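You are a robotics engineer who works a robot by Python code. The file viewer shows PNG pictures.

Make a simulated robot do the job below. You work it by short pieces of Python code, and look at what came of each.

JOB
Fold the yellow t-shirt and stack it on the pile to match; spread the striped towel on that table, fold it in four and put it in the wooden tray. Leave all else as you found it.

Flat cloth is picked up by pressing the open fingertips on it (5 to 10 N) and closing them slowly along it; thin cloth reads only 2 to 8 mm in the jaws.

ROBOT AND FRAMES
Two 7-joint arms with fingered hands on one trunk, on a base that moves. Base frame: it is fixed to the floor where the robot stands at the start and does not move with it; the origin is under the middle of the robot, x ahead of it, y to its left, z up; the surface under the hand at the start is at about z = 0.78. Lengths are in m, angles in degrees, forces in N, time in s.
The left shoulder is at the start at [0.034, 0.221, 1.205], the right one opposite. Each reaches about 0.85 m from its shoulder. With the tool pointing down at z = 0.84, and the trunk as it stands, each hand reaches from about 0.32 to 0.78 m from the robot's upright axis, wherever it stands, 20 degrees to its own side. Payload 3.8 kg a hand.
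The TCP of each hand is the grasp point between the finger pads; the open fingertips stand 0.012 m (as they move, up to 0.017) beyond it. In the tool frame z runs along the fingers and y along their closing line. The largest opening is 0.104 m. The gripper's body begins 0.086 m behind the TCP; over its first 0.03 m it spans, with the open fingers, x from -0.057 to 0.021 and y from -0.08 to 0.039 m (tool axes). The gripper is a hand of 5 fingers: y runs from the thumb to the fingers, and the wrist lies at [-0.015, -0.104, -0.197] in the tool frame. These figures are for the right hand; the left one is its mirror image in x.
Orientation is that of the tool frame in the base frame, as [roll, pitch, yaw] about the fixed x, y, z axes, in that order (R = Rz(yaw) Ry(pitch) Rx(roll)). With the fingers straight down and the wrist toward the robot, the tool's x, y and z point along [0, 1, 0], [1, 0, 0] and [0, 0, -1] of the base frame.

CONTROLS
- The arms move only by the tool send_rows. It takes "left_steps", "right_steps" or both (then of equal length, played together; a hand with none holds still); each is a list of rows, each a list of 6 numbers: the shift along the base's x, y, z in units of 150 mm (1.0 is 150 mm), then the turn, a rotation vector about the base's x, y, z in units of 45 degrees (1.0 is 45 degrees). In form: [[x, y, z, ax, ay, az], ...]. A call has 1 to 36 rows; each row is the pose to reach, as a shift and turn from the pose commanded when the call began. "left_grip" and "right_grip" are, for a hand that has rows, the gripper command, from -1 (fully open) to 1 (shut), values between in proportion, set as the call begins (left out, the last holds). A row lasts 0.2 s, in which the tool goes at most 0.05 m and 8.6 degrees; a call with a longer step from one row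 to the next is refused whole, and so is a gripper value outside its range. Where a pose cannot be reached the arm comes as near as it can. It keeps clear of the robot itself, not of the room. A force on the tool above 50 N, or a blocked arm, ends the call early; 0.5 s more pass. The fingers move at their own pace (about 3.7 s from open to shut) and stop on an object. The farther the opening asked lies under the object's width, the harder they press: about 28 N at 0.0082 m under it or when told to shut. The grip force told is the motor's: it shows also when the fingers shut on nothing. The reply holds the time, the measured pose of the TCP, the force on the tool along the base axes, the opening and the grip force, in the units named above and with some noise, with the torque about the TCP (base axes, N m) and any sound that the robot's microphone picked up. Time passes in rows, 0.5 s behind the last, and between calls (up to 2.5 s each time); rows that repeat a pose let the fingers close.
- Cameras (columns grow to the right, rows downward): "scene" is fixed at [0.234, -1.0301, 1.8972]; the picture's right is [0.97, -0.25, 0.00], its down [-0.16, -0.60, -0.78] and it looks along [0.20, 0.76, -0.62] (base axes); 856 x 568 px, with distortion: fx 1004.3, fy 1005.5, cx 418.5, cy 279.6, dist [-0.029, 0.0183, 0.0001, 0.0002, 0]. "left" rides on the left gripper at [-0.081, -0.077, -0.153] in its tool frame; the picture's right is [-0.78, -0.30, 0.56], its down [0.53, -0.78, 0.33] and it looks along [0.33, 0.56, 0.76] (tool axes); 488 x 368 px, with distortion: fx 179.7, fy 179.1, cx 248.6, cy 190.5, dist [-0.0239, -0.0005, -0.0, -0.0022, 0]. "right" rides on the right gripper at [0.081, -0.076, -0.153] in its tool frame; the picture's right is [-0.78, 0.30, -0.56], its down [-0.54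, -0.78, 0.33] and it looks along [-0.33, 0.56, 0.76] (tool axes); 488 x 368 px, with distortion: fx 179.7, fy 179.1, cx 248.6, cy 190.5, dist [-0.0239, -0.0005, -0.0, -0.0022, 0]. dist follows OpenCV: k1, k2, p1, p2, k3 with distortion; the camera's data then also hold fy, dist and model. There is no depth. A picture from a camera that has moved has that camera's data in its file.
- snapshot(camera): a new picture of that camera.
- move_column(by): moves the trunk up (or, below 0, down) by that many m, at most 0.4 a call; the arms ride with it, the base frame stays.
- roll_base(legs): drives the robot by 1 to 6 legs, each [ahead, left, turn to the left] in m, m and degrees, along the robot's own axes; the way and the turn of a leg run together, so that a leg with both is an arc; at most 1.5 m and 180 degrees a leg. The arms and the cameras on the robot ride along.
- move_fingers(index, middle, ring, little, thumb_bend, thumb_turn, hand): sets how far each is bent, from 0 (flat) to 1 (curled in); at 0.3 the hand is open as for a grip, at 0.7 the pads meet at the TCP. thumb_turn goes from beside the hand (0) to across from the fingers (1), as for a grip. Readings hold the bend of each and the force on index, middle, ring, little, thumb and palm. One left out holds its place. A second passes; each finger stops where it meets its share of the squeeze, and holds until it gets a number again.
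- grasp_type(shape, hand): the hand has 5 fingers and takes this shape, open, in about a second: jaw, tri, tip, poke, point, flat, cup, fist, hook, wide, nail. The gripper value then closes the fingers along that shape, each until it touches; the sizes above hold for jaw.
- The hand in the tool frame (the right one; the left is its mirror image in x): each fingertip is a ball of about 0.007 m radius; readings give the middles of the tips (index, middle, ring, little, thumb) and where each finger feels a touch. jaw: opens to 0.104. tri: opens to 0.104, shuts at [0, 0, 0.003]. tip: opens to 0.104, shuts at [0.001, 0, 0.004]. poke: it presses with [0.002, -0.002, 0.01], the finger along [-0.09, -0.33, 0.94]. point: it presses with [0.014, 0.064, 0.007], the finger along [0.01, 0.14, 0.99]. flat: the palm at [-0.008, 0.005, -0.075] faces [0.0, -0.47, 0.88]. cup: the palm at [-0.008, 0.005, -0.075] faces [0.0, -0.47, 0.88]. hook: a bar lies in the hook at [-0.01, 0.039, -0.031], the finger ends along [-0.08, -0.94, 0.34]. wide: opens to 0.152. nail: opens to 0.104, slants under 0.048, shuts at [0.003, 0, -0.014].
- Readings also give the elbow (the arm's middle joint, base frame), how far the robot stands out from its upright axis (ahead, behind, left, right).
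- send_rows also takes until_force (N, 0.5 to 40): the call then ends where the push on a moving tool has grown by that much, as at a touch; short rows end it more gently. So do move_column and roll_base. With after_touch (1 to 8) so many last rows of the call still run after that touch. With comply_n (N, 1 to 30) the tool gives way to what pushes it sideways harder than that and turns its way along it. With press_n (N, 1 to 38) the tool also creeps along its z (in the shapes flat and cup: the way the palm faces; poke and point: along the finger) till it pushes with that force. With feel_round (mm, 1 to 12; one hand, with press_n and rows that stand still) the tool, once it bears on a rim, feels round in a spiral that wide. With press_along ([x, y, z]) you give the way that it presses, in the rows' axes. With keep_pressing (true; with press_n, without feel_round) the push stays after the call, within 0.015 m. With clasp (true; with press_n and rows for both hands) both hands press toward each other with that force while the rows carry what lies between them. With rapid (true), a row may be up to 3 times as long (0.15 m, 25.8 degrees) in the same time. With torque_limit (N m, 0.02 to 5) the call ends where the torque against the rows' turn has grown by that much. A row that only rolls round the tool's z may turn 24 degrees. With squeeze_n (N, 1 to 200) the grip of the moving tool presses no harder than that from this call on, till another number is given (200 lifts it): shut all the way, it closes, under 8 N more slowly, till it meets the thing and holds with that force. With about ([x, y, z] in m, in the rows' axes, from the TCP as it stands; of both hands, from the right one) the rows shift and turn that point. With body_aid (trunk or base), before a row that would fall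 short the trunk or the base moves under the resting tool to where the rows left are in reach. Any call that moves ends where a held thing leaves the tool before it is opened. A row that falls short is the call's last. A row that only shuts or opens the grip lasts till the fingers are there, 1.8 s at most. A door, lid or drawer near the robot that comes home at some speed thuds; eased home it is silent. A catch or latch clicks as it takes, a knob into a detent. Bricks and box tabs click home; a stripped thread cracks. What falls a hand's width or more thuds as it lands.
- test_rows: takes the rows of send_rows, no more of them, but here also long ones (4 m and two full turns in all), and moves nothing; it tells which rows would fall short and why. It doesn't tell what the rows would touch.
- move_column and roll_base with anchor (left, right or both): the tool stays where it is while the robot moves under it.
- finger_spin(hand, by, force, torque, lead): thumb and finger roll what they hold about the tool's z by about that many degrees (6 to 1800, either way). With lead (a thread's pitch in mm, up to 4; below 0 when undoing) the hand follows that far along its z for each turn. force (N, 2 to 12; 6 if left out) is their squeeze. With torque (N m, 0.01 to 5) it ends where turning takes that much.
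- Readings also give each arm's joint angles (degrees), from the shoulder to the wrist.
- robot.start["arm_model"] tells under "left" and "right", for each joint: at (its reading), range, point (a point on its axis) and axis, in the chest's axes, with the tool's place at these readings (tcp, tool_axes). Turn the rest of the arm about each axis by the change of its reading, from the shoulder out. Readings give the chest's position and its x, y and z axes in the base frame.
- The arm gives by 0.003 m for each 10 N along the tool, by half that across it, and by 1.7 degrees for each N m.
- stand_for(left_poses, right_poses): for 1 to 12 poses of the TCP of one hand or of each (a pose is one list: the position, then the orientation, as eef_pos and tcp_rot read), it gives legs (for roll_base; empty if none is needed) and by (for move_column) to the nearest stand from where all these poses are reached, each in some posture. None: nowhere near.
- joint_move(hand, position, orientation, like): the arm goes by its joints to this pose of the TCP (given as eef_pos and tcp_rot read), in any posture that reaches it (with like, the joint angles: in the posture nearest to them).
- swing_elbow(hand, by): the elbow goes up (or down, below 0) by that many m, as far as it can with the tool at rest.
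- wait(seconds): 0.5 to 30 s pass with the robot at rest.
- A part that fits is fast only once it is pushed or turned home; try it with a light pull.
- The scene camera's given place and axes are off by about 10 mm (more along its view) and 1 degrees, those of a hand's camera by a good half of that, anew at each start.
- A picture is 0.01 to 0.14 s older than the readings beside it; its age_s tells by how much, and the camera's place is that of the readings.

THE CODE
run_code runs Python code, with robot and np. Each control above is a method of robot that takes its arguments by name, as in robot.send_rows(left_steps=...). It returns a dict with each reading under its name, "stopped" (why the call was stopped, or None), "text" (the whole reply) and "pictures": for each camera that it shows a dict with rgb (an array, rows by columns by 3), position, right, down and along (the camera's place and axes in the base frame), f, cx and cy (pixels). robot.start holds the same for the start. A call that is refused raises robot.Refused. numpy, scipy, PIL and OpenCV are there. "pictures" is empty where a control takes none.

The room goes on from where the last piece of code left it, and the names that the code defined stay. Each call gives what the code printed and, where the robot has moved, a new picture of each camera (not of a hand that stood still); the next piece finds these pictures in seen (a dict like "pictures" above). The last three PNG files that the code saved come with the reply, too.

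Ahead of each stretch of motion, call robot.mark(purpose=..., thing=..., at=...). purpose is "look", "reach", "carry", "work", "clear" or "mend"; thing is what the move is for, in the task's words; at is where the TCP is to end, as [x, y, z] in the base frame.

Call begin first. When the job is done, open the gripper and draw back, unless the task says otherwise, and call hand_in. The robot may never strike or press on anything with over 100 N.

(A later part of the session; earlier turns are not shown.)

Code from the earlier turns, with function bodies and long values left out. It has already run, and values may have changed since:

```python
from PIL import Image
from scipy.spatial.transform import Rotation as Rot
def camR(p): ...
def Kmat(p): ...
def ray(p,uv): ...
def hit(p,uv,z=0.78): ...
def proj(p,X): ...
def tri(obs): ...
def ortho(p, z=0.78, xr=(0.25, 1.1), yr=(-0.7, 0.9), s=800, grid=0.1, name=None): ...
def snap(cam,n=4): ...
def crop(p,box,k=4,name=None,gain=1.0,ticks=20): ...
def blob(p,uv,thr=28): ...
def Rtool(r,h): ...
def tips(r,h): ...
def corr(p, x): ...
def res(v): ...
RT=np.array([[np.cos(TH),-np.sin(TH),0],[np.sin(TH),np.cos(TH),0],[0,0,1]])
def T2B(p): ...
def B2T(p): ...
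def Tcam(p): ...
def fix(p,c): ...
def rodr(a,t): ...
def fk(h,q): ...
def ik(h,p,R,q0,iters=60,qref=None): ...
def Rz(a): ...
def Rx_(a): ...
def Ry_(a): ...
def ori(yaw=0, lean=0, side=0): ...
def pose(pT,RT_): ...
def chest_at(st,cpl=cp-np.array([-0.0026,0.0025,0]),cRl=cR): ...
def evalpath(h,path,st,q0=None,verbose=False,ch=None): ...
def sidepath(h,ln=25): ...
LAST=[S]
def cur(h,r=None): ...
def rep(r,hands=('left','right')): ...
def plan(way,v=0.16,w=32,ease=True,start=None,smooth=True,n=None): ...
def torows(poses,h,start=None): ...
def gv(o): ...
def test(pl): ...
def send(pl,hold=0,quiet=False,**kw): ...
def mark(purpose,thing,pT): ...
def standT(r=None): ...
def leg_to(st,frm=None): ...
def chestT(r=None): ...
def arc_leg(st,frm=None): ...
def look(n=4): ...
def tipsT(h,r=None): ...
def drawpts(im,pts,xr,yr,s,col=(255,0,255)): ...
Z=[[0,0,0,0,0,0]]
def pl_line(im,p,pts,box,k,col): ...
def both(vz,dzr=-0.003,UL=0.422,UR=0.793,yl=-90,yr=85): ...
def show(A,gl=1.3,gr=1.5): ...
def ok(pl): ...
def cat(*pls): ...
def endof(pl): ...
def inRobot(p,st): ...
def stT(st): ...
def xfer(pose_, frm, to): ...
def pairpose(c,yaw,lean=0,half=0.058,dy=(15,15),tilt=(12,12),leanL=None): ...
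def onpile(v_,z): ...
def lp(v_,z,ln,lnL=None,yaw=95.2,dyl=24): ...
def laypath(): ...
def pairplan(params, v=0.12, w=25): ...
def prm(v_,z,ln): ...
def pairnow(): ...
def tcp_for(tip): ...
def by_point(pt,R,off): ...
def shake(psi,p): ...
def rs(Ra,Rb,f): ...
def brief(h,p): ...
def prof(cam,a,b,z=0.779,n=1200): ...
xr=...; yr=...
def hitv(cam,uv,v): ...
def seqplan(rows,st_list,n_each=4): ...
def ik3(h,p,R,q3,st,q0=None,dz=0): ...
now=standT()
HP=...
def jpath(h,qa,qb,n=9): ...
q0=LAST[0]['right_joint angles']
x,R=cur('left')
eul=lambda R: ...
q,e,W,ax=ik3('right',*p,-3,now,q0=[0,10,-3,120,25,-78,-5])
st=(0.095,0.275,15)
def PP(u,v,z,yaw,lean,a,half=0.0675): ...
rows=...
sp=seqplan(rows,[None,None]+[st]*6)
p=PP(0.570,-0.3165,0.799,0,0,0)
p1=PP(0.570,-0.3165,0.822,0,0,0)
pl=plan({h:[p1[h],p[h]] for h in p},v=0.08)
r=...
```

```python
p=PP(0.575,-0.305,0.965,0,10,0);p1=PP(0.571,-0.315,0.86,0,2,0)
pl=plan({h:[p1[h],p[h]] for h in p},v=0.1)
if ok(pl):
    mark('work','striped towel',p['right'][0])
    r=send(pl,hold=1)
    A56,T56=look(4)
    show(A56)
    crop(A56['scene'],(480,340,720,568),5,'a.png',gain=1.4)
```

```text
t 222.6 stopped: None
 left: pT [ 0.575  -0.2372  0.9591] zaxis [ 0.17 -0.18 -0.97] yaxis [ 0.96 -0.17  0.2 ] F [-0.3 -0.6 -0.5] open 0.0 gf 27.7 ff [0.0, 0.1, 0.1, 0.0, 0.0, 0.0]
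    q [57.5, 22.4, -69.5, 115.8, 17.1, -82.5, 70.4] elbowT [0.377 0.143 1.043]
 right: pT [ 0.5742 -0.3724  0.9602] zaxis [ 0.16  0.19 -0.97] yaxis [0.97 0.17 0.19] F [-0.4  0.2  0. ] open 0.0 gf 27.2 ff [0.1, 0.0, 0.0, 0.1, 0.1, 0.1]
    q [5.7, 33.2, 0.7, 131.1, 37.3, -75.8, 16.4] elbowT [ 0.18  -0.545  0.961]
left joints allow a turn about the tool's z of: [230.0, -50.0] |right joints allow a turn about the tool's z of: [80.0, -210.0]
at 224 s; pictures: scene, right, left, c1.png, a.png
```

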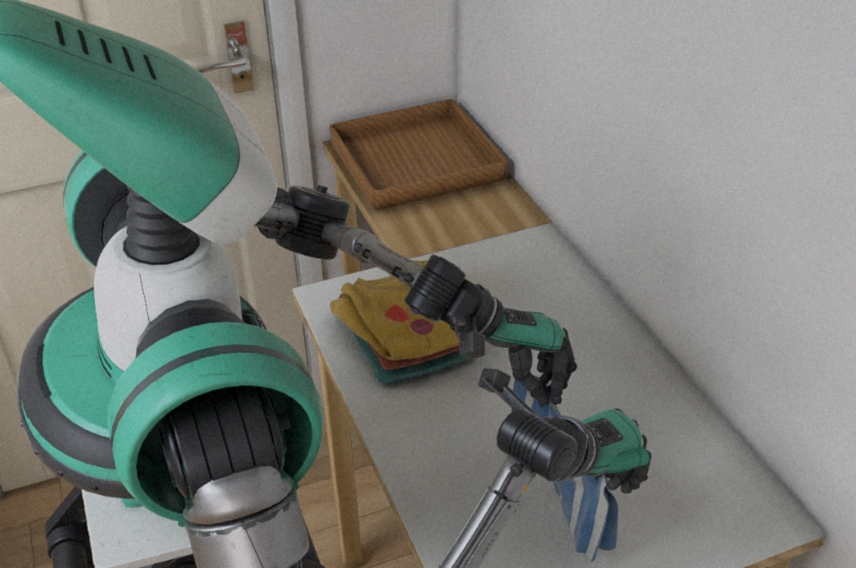

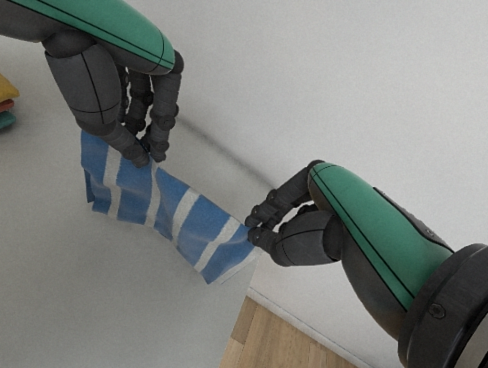

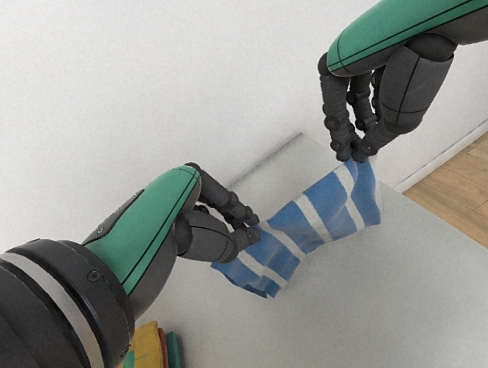

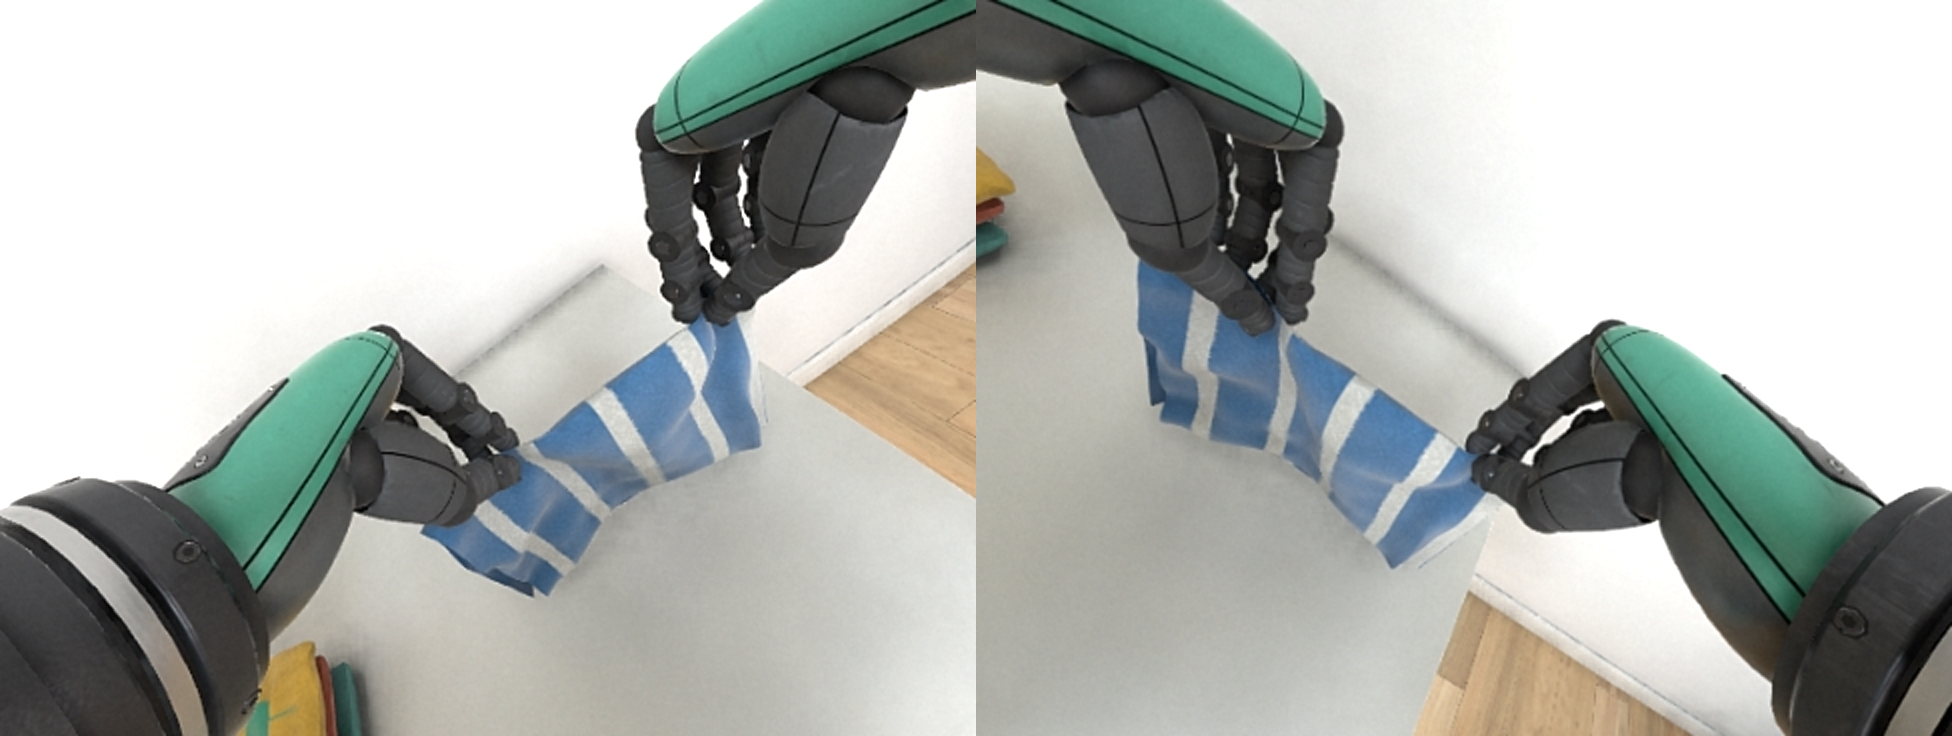

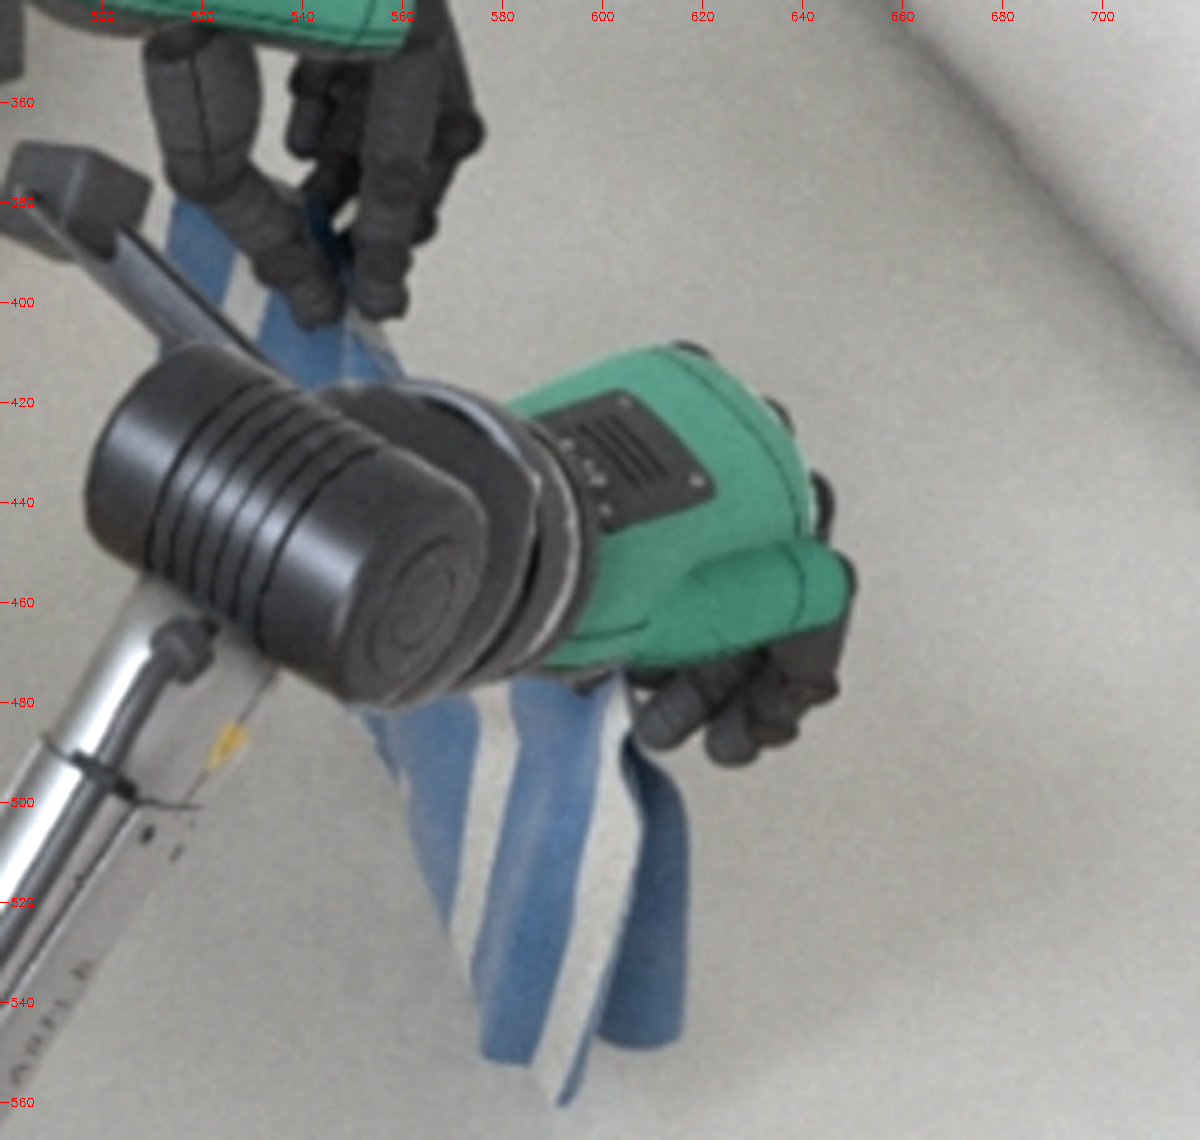

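```python
now=standT();st=(0.095,0.275,15)
pc={h:xfer(v,st,now) for h,v in PP(0.705,0.58,1.03,0,35,0.6).items()}
print({h:np.round(pc[h][0],3) for h in pc})
# interpolate as a pair so that the pinches keep their distance
def pairway(a,b,fs):
    return [PP(*(np.array(a)*(1-f)+np.array(b)*f)) for f in fs]
cc=(pc['left'][0]+pc['right'][0])/2
a=(0.575,-0.305,0.959,0,10,0);b=(cc[0],cc[1],1.03,now[2]-st[2],35,0.6)
ks=[PP(*(np.array(a)*(1-f)+np.array(b)*f+np.array([0,0,0.035*np.sin(np.pi*f),0,0,0]))) for f in (0.25,0.5,0.75,1)]
pl=plan({h:[k[h] for k in ks] for h in ('left','right')},v=0.15,w=30)
print(len(pl['left']),np.round([np.linalg.norm(x[0]-y[0]) for x,y in zip(pl['left'],pl['right'])],3))
if ok(pl):
    mark('carry','striped towel',(0.665,0.56,0.80))
    r=send(pl)
    print([l for l in r['text'].split('\n') if 'stands out' in l])
    for h in ('left','right'): print(h,np.round(xfer((B2T(r[h+'_elbow']),np.eye(3)),now,st)[0],3))
```

```text
{'left': array([0.795, 0.039, 1.03 ]), 'right': array([ 0.76 , -0.092,  1.03 ])}
15 [0.135 0.135 0.135 0.135 0.135 0.135 0.135 0.135 0.135 0.135 0.135 0.135 0.135 0.135 0.135]
t 231.3 stopped: None
 left: pT [0.7953 0.0386 1.0308] zaxis [ 0.54 -0.22 -0.82] yaxis [ 0.77 -0.28  0.58] F [-0.7 -0.5 -0.4] open 0.0 gf 27.5 ff [0.1, 0.1, 0.1, 0.0, 0.1, 0.1]
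    q [62.7, 52.9, -58.8, 91.1, 44.7, -25.2, 29.0] elbowT [0.322 0.275 1.114]
 right: pT [ 0.7605 -0.0914  1.0295] zaxis [ 0.61  0.16 -0.78] yaxis [0.78 0.06 0.63] F [0.1 0.5 0.3] open 0.0 gf 28.2 ff [0.0, 0.1, 0.0, 0.0, 0.0, 0.0]
    q [50.8, 6.3, -51.2, 88.4, -14.9, -57.7, 57.7] elbowT [ 0.37  -0.394  1.015]
left joints allow a turn about the tool's z of: [0.0, -180.0] |right joints allow a turn about the tool's z of: [60.0, -150.0]
['stands out: [0.71, 0.36, 0.52, 0.35]']
left [0.187 0.752 1.114]
right [0.407 0.119 1.015]
at 231 s; pictures: scene, right, left
```

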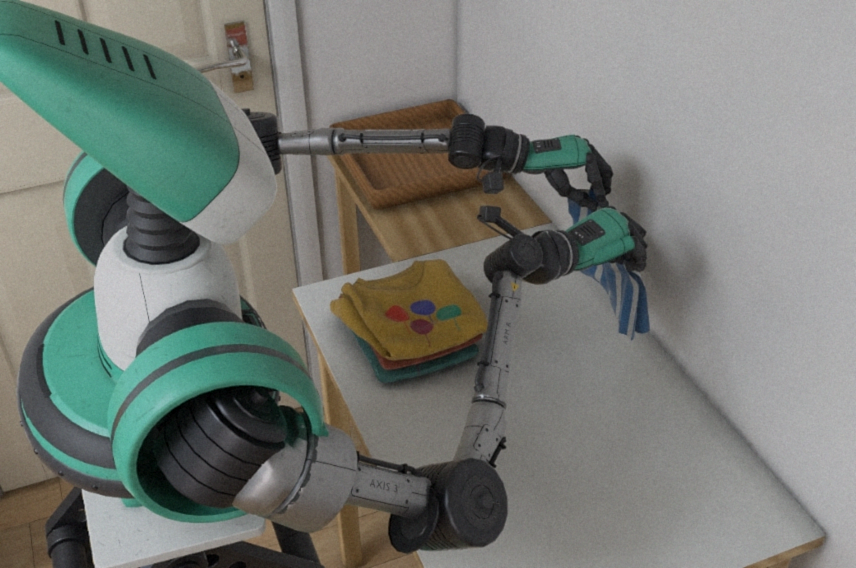

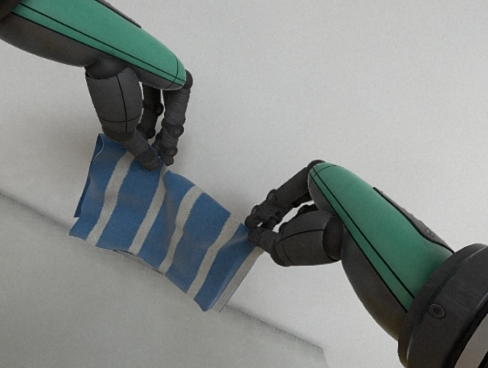

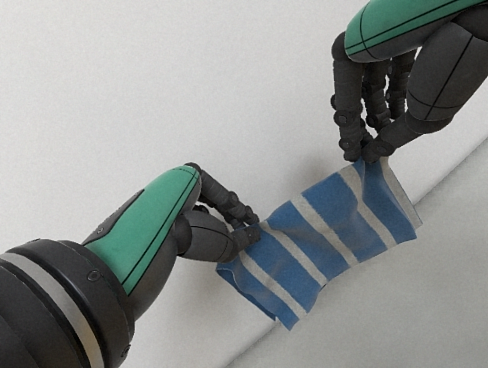

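```python
for q3 in (-40,-25,-10,0,10,20):
    q,e,W,ax=ik3('left',*cur('left'),q3,now,q0=LAST[0]['left_joint angles'])
    print(q3,np.round(q),np.round(W[3],3),np.round(xfer((W[3],np.eye(3)),now,st)[0],3))
mark('carry','striped towel',(0.665,0.56,0.80))
r=rep(robot.swing_elbow(hand='left',by=-0.13),('left',))
print([l for l in r['text'].split('\n') if 'stands out' in l]);print(np.round(xfer((B2T(r['left_elbow']),np.eye(3)),now,st)[0],3))
rows=[(0.80,0.627,0.96,0,42,1),(0.795,0.627,0.915,0,42,1),(0.73,0.627,0.86,0,28,1),(0.665,0.627,0.805,0,10,1),(0.65,0.61,0.90,0,15,1)]
sp=seqplan(rows,[st]*5)
print(robot.test_rows(**{h+'_steps':torows(sp[h],h) for h in sp})['text'].split('left fingertips')[0][:700])
e=evalpath('left',sp['left'],standT(),q0=LAST[0]['left_joint angles'],ch=chestT())
print([np.round(xfer((x[3][3],np.eye(3)),now,st)[0],2).tolist() for x in e[3::4]])
print([np.round(xfer((x[3][5],np.eye(3)),now,st)[0],2).tolist() for x in e[3::4]])
```

```text
-40 [ 50.  46. -40.  91.  47. -32.  15.] [0.318 0.254 1.069] [0.188 0.731 1.069]
-25 [ 43.  37. -25.  91.  45. -39.   3.] [0.317 0.222 1.03 ] [0.195 0.699 1.03 ]
-10 [ 38.  23. -10.  91.  41. -48. -10.] [0.319 0.167 0.993] [0.211 0.647 0.993]
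0 [ 37.  12.  -0.  91.  37. -54. -20.] [0.323 0.119 0.978] [0.228 0.602 0.978]
10 [ 38.   1.  10.  91.  31. -60. -30.] [0.33  0.067 0.975] [0.248 0.554 0.975]
20 [ 40. -10.  20.  91.  25. -65. -40.] [0.339 0.018 0.986] [0.27  0.508 0.986]
t 233.3 stopped: None
 left: pT [0.7947 0.038  1.03  ] zaxis [ 0.54 -0.22 -0.82] yaxis [ 0.76 -0.28  0.58] F [-0.8 -1.1 -0.3] open 0.0 gf 27.6 ff [0.0, 0.0, 0.0, 0.1, 0.1, 0.0]
    q [37.4, 22.3, -9.0, 91.0, 41.8, -48.5, -12.1] elbowT [0.319 0.164 0.991]
['stands out: [0.71, 0.36, 0.39, 0.35]']
[0.212 0.645 0.991]
every row is in reach

[[0.27, 0.63, 1.03], [0.27, 0.63, 1.03], [0.22, 0.65, 1.0], [0.2, 0.66, 1.0], [0.17, 0.69, 1.01]]
[[0.59, 0.71, 1.04], [0.59, 0.71, 0.99], [0.55, 0.71, 0.99], [0.53, 0.71, 0.98], [0.5, 0.69, 1.06]]
at 234 s; pictures: scene
```

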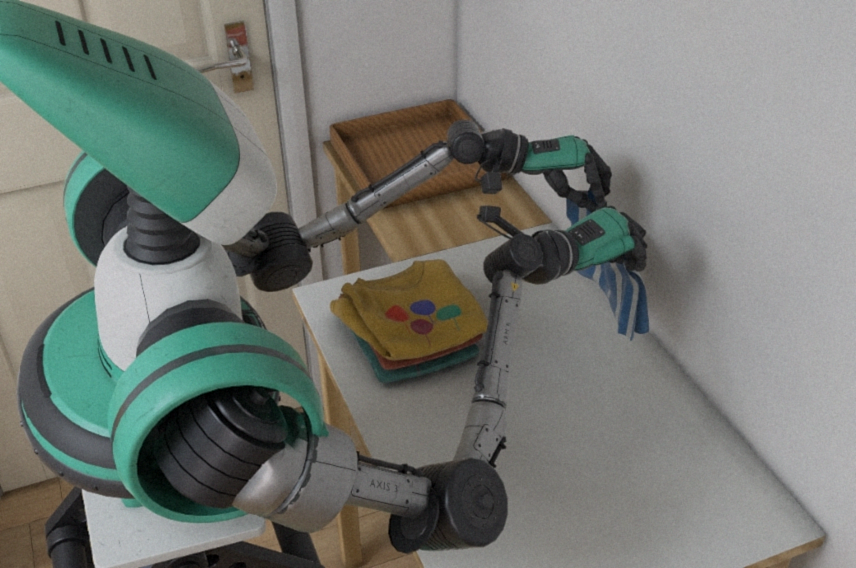

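```python
leg=arc_leg(st);print(np.round(leg,3))
mark('carry','striped towel',(0.665,0.56,0.80))
r=rep(robot.roll_base(legs=[leg]),('left','right'))
print(standT(),[l for l in r['text'].split('\n') if 'stands out' in l or 'sound' in l or 'bump' in l])
A57,T57=look(4)
show(A57)
Image.fromarray(np.hstack([ortho(T57[c],z=0.823,xr=(0.5,0.94),yr=(0.42,0.86),s=1300,grid=0.05) for c in ('scene','left','right')])).save('a.png')
```

```text
[ 0.042  0.436 15.1  ]
t 237.1 stopped: None
 left: pT [0.7079 0.6416 1.0304] zaxis [ 0.58 -0.08 -0.81] yaxis [ 0.81 -0.08  0.58] F [-0.2 -0.5 -0.4] open 0.0 gf 27.7 ff [0.1, 0.1, 0.0, 0.0, 0.0, 0.1]
    q [37.5, 22.4, -9.1, 91.0, 41.8, -48.4, -11.9] elbowT [0.215 0.642 0.991]
 right: pT [0.7076 0.5079 1.0296] zaxis [ 0.55  0.32 -0.78] yaxis [0.74 0.26 0.63] F [0.  0.9 0. ] open 0.0 gf 27.9 ff [0.1, 0.0, 0.0, 0.0, 0.0, 0.0]
    q [50.8, 6.3, -51.1, 88.5, -14.8, -57.8, 57.6] elbowT [0.408 0.115 1.014]
(np.float64(0.09963922515695836), np.float64(0.2741502595477906), np.float64(14.899999999999999)) ['stands out: [0.71, 0.37, 0.4, 0.34]']
at 239 s; pictures: scene, right, left, c1.png, a.png
```

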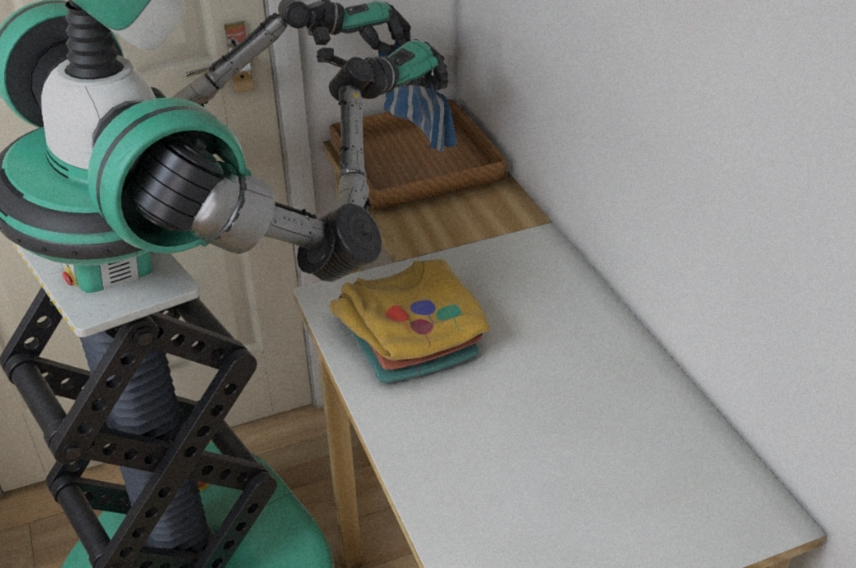

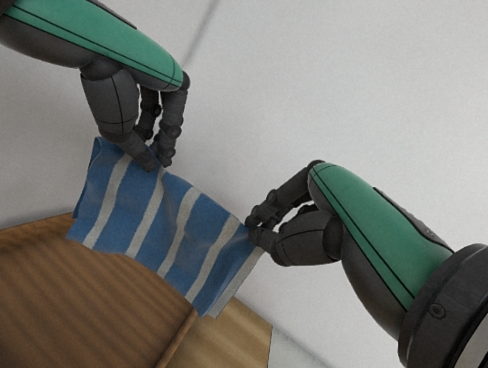

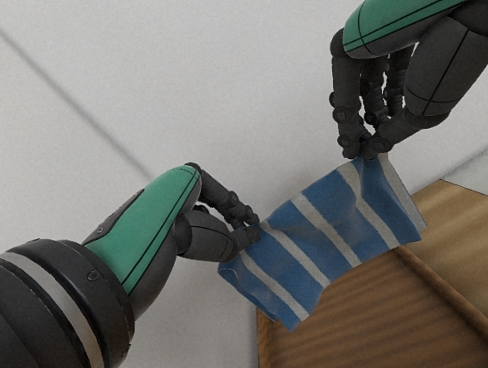

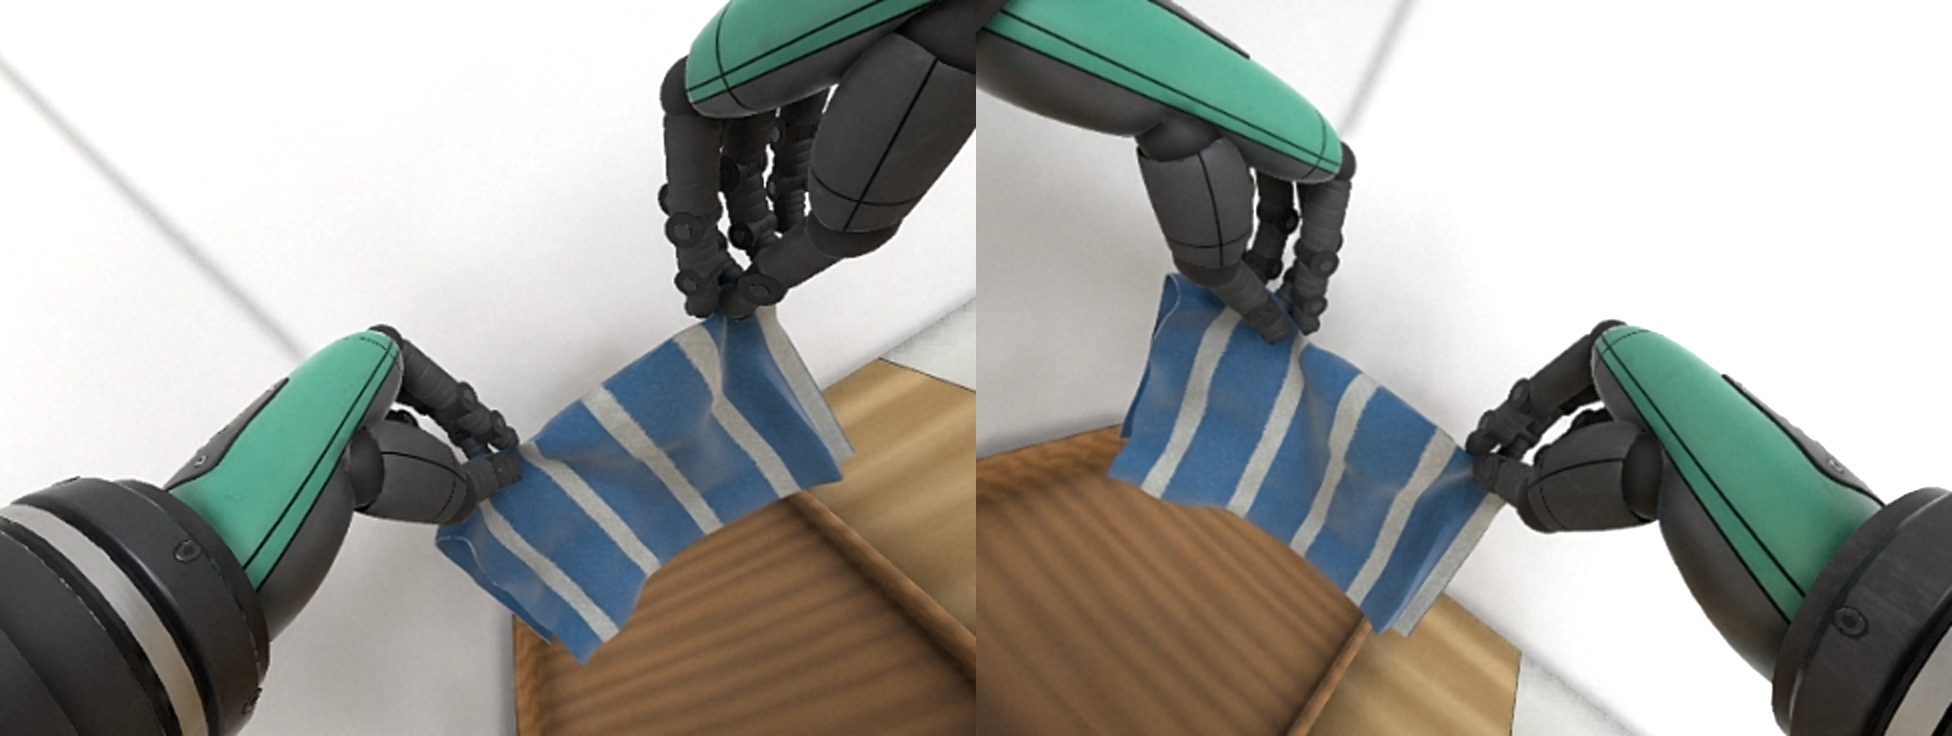

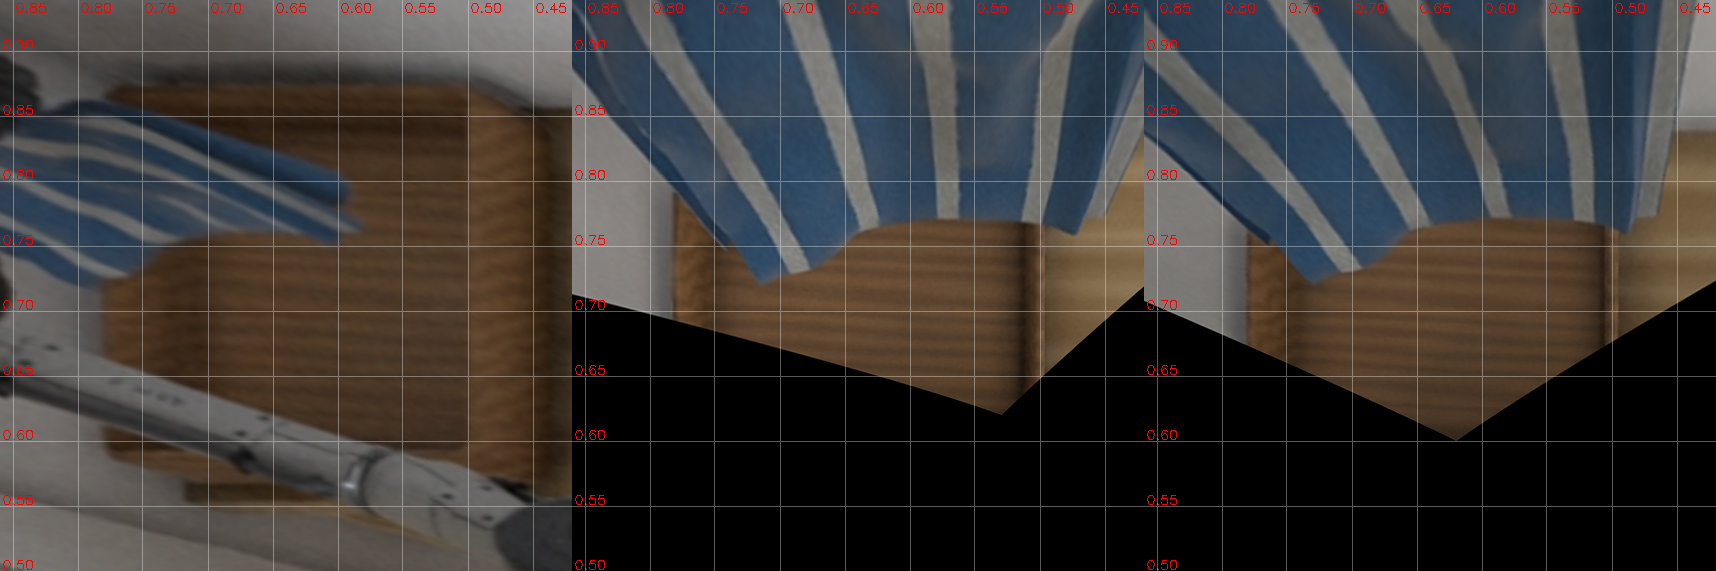

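```python
A58,T58=look(4)
Lc,Rc_=T58['left'],T58['right']
for n,a,b in [('near L',(292,332),(66,238)),('far L',(275,321),(72,218)),('near R',(426,227),(216,318)),('top L',(217,268),(97,137)),('S8 bottom',(325,284),(131,255)),('S7b',(357,265),(161,276))]:
    print(n,tri([(Lc,a),(Rc_,b)]))
crop(A58['scene'],(370,60,480,165),9,'a.png',gain=1.6,ticks=10)
def hitv(cam,uv,v):
    d=ray(cam,uv)[0];p=np.array(cam['position']);return p+d*(v-p[1])/d[1]
print('wall corner',hitv(Lc,(100,120),0.80),hitv(Lc,(10,38),0.80))
d=ray(Lc,(10,38))[0];p=np.array(Lc['position']);print(p+d*(0.887-p[0])/d[0])
for uv in [(441,150),(456,143)]: print(hitv(T58['scene'],uv,0.485))
```

```text
near L (array([0.6812, 0.6823, 0.8868]), array([0.0011, 0.0011]))
far L (array([0.6889, 0.6923, 0.9076]), array([0.0008, 0.0008]))
near R (array([0.7325, 0.474 , 0.8746]), array([0.0002, 0.0002]))
top L (array([0.6721, 0.6761, 1.0286]), array([0.0017, 0.0017]))
S8 bottom (array([0.7232, 0.6213, 0.8805]), array([0.0009, 0.0009]))
S7b (array([0.7307, 0.5713, 0.8753]), array([0.0005, 0.0005]))
wall corner [0.9172 0.8    1.2875] [0.8998 0.8    1.4537]
[0.887  0.7918 1.4414]
[0.7252 0.485  0.8897]
[0.7564 0.485  0.8978]
at 242 s; pictures: a.png
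```

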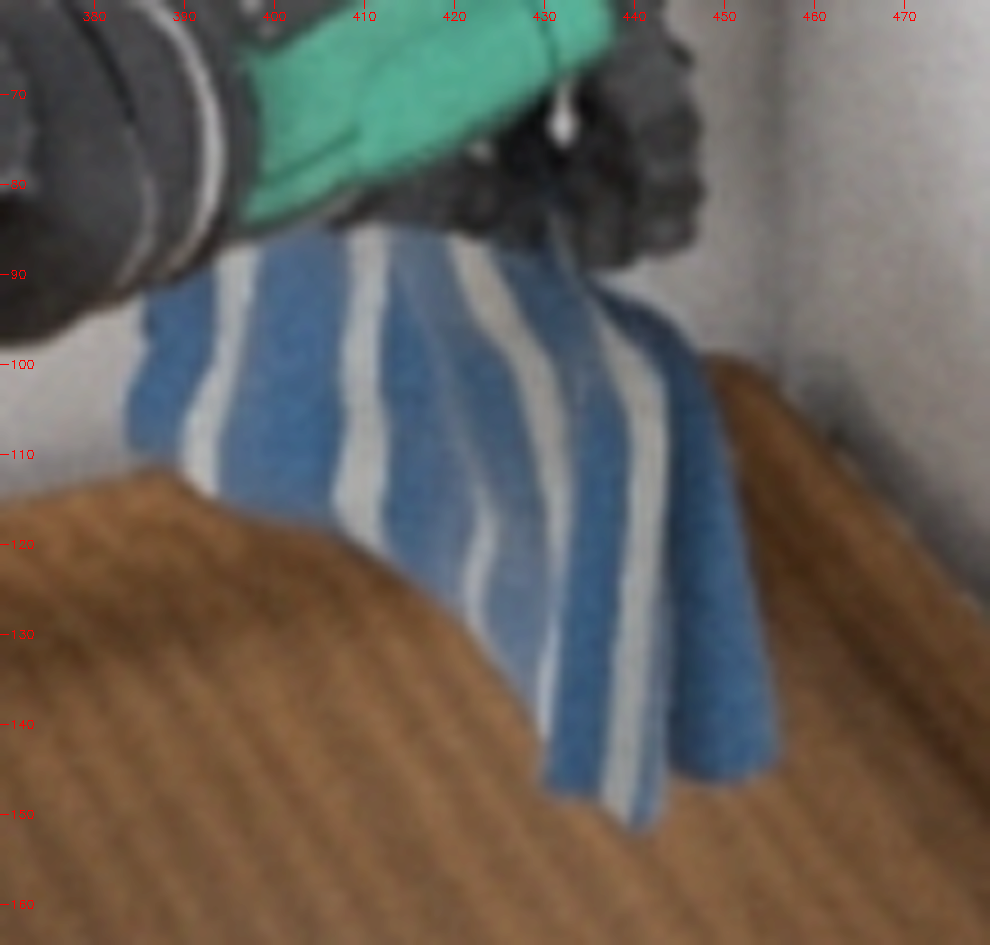

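```python
def PQ(u,v,z,lean,dyL=10,tL=-9,dyR=19,tR=26,dzR=0.0):
    o=pairpose((u,v,z),0,lean,half=0.0675,dy=(dyL,dyR),tilt=(tL,tR))
    o['right']=(o['right'][0]+[0,0,dzR],o['right'][1]);return o
LF=np.array([[-0.043,0.002,-0.012,.007],[-0.044,0.018,-0.022,.008],[-0.046,0.035,-0.04,.009],[-0.047,0.03,-0.075,.011],[-0.043,0.031,-0.013,.007],[-0.044,0.043,-0.026,.008],[-0.027,0,0,.007],[-0.011,0.002,0.0045,.007],[0.007,0.002,0.0045,.007],[0,-0.031,0.003,.007],[0,-0.042,-0.022,.009],[0,-0.04,-0.055,.017],[0.081,-0.076,-0.153,0],[-0.015,-0.104,-0.197,0]])
k=PQ(0.66,0.639,0.805,8,dzR=0.004)
for h in k:
    print(h);print(np.round(k[h][0]+(LF[:,:3]*[1 if h=='right' else -1,1,1])@k[h][1].T,3).tolist())
K=[PQ(0.795,0.637,0.985,42),PQ(0.803,0.639,0.940,42),PQ(0.745,0.639,0.875,30),PQ(0.668,0.639,0.805,8,dzR=0.004),PQ(0.657,0.639,0.809,8,dzR=0.004),PQ(0.655,0.63,0.90,12)]
full=plan({h:[k[h] for k in K] for h in ('left','right')},v=0.12)
print(ok(full),brief('left',full['left']),brief('right',full['right']))
pl=plan({h:[K[0][h]] for h in ('left','right')},v=0.09)
if ok(full):
    mark('carry','striped towel',(0.668,0.5715,0.809))
    r=send(pl)
    A59,T59=look(4)
    show(A59)
    crop(A59['scene'],(180,0,540,230),4,'a.png',gain=1.5)
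```

```text
left
[[0.667, 0.746, 0.825], [0.681, 0.743, 0.836], [0.696, 0.739, 0.856], [0.686, 0.735, 0.89], [0.695, 0.741, 0.829], [0.705, 0.738, 0.843], [0.664, 0.733, 0.81], [0.664, 0.718, 0.803], [0.662, 0.7, 0.8], [0.63, 0.712, 0.799], [0.616, 0.71, 0.822], [0.613, 0.705, 0.854], [0.552, 0.617, 0.932], [0.533, 0.708, 0.989]]
right
[[0.677, 0.53, 0.805], [0.69, 0.53, 0.817], [0.705, 0.525, 0.837], [0.696, 0.507, 0.867], [0.703, 0.538, 0.813], [0.713, 0.535, 0.828], [0.67, 0.549, 0.799], [0.667, 0.565, 0.802], [0.66, 0.58, 0.808], [0.632, 0.564, 0.798], [0.619, 0.55, 0.817], [0.616, 0.536, 0.847], [0.54, 0.551, 0.954], [0.546, 0.442, 0.95]]
True maxerr 0.0001 minmargin 44.1 qend [ 41.  39. -30.  84.  43. -54.  -7.] maxerr 0.0003 minmargin 12.6 qend [ 56.   7. -68.  75.   5. -49.  76.]
t 244.1 stopped: None
 left: pT [0.7955 0.7029 0.9852] zaxis [ 0.66  0.16 -0.74] yaxis [ 0.75 -0.17  0.64] F [-0.6 -2.2 -0.2] open 0.0 gf 27.6 ff [0.0, 0.1, 0.0, 0.1, 0.0, 0.0]
    q [50.5, 19.1, -17.6, 59.6, 47.3, -24.5, -34.7] elbowT [0.267 0.635 1.03 ]
 right: pT [0.7954 0.569  0.9852] zaxis [ 0.6   0.44 -0.67] yaxis [0.61 0.29 0.74] F [0.3 2.2 0.1] open 0.0 gf 28.5 ff [0.0, 0.0, 0.1, 0.0, 0.0, 0.0]
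    q [62.1, -5.0, -56.1, 46.4, -35.7, -24.6, 84.4] elbowT [0.42  0.179 1.062]
left joints allow a turn about the tool's z of: [50.0, -110.0] |right joints allow a turn about the tool's z of: [50.0, -60.0]
at 246 s; pictures: scene, right, left, c1.png, a.png
```

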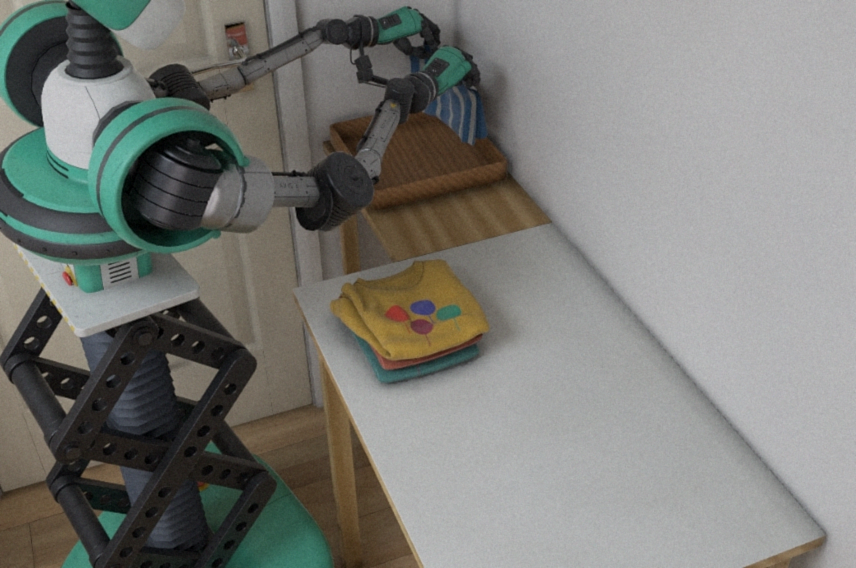

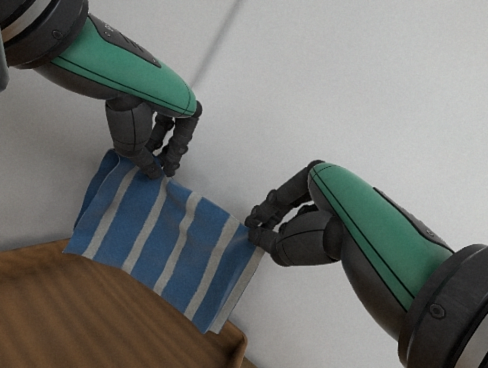

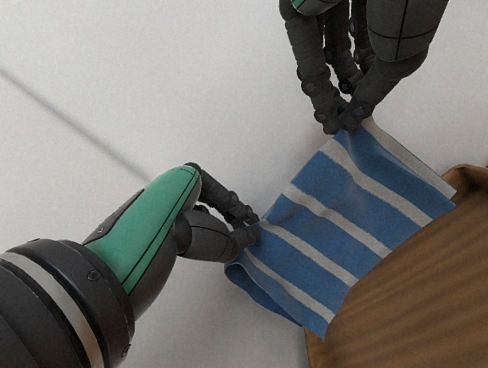

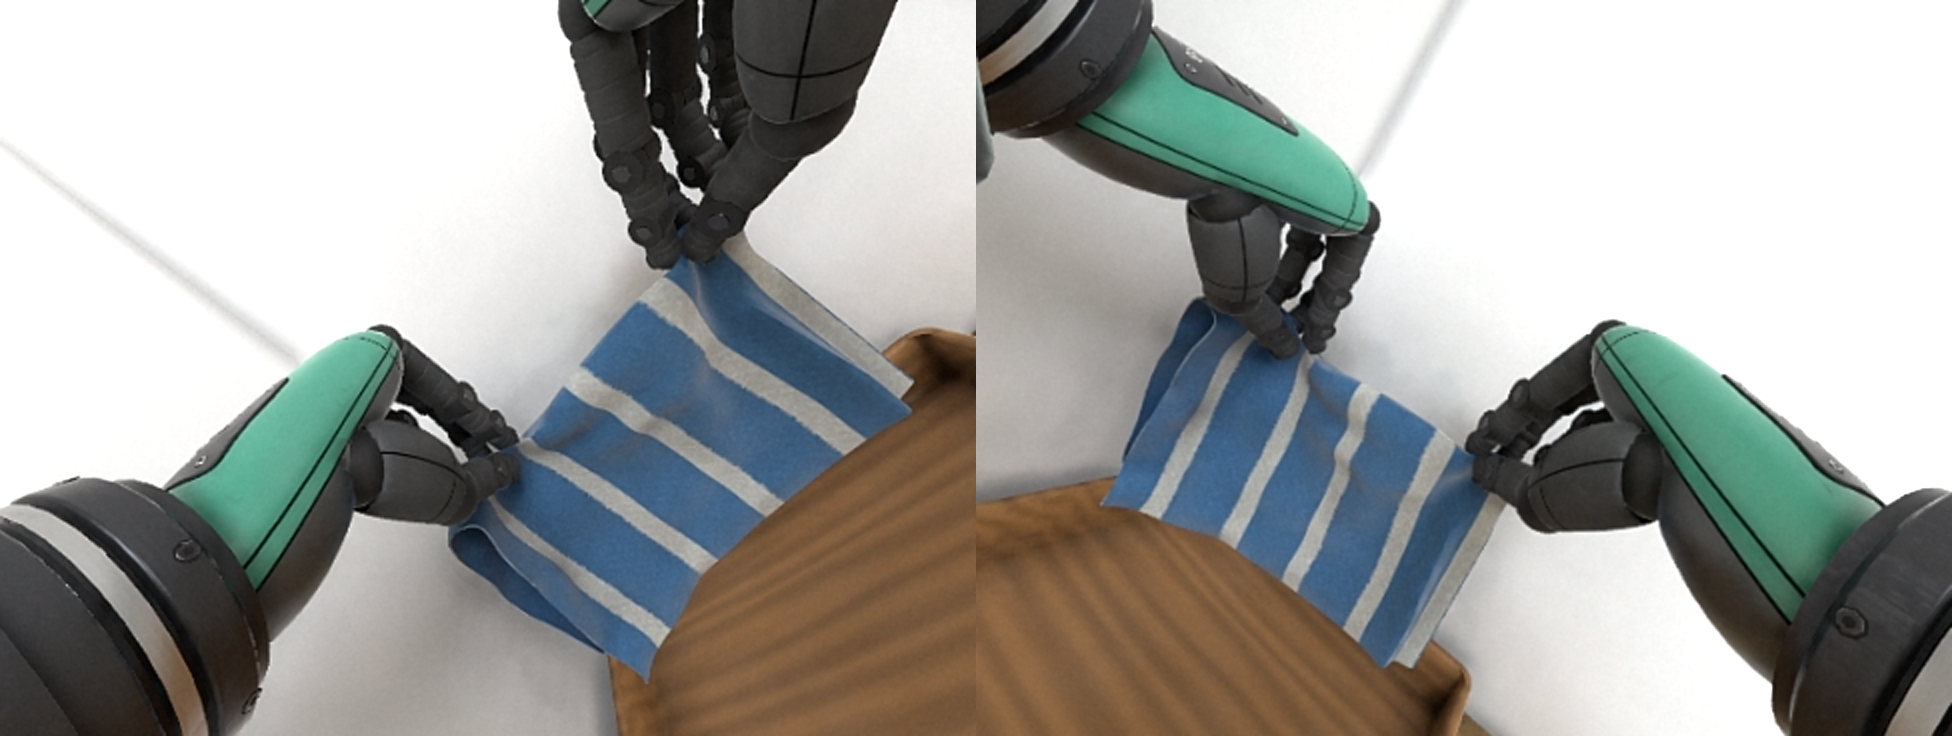

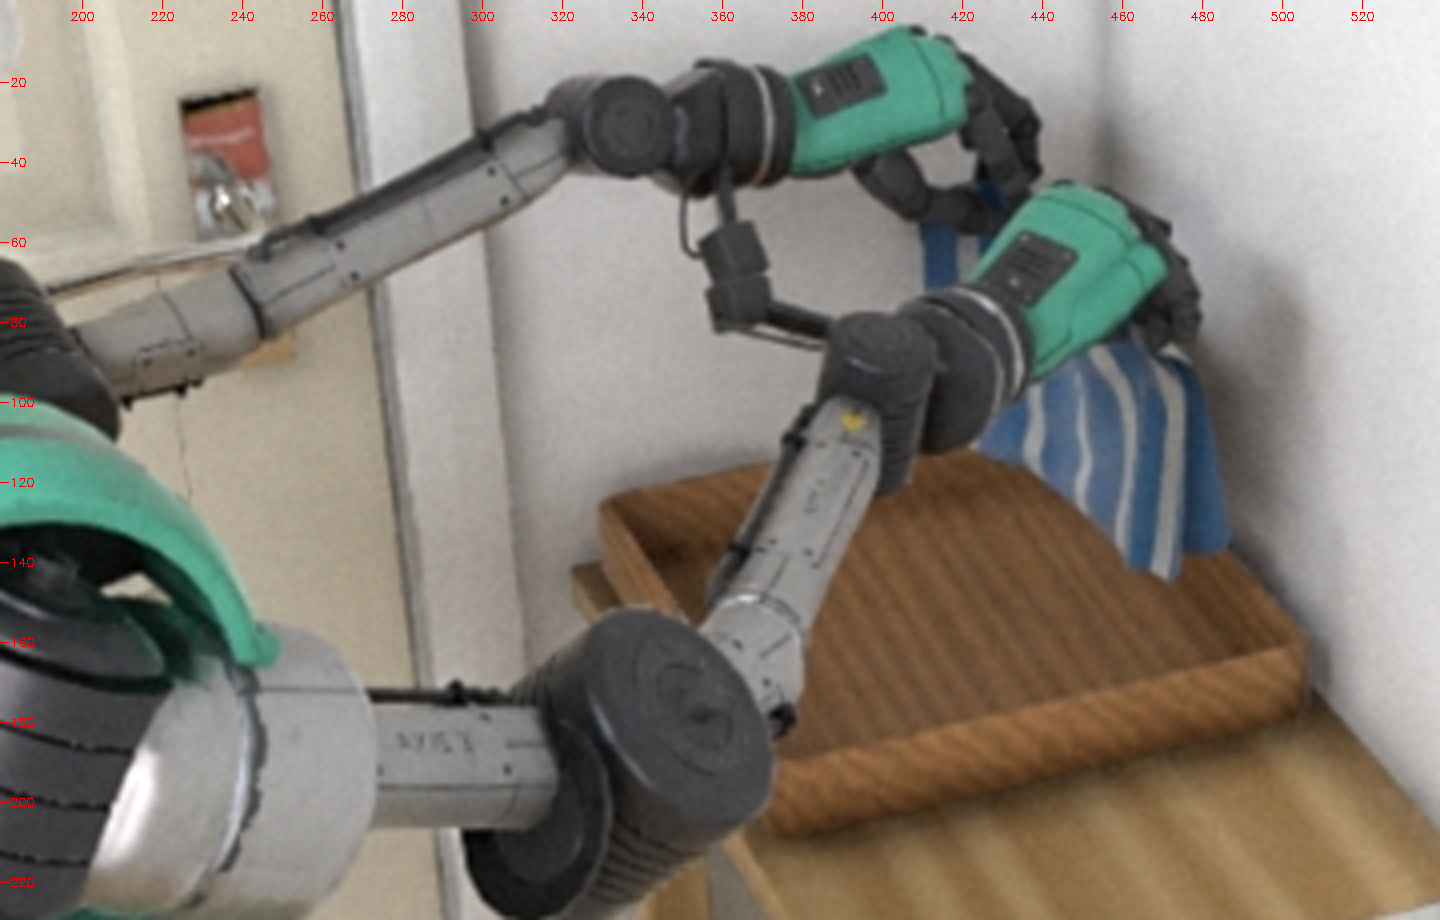

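```python
Lc,Rc_=T59['left'],T59['right']
for n,a,b in [('near L',(324.5,340.5),(62.5,252)),('near R',(456.5,190.5),(218,333.5)),('S8 bottom',(353,283),(126,271)),('S7b',(384,255),(158,293))]:
    print(n,tri([(Lc,a),(Rc_,b)]))
for uv in [(471,144),(487,136)]: print(hitv(T59['scene'],uv,0.545))
Image.fromarray(np.hstack([ortho(T59[c],z=0.823,xr=(0.6,0.94),yr=(0.42,0.86),s=1300,grid=0.05) for c in ('scene','left','right')])).save('a.png')
print(np.round(cur('left')[0],4),np.round(cur('right')[0],4))
```

```text
near L (array([0.768 , 0.7485, 0.831 ]), array([0.0019, 0.0019]))
near R (array([0.8262, 0.539 , 0.8364]), array([0.0018, 0.0018]))
S8 bottom (array([0.8175, 0.6914, 0.8219]), array([0.0022, 0.0022]))
S7b (array([0.8394, 0.6417, 0.808 ]), array([0.002, 0.002]))
[0.8153 0.545  0.8485]
[0.8504 0.545  0.8587]
[0.7955 0.7029 0.9852] [0.7954 0.569  0.9852]
at 246 s; pictures: a.png
```

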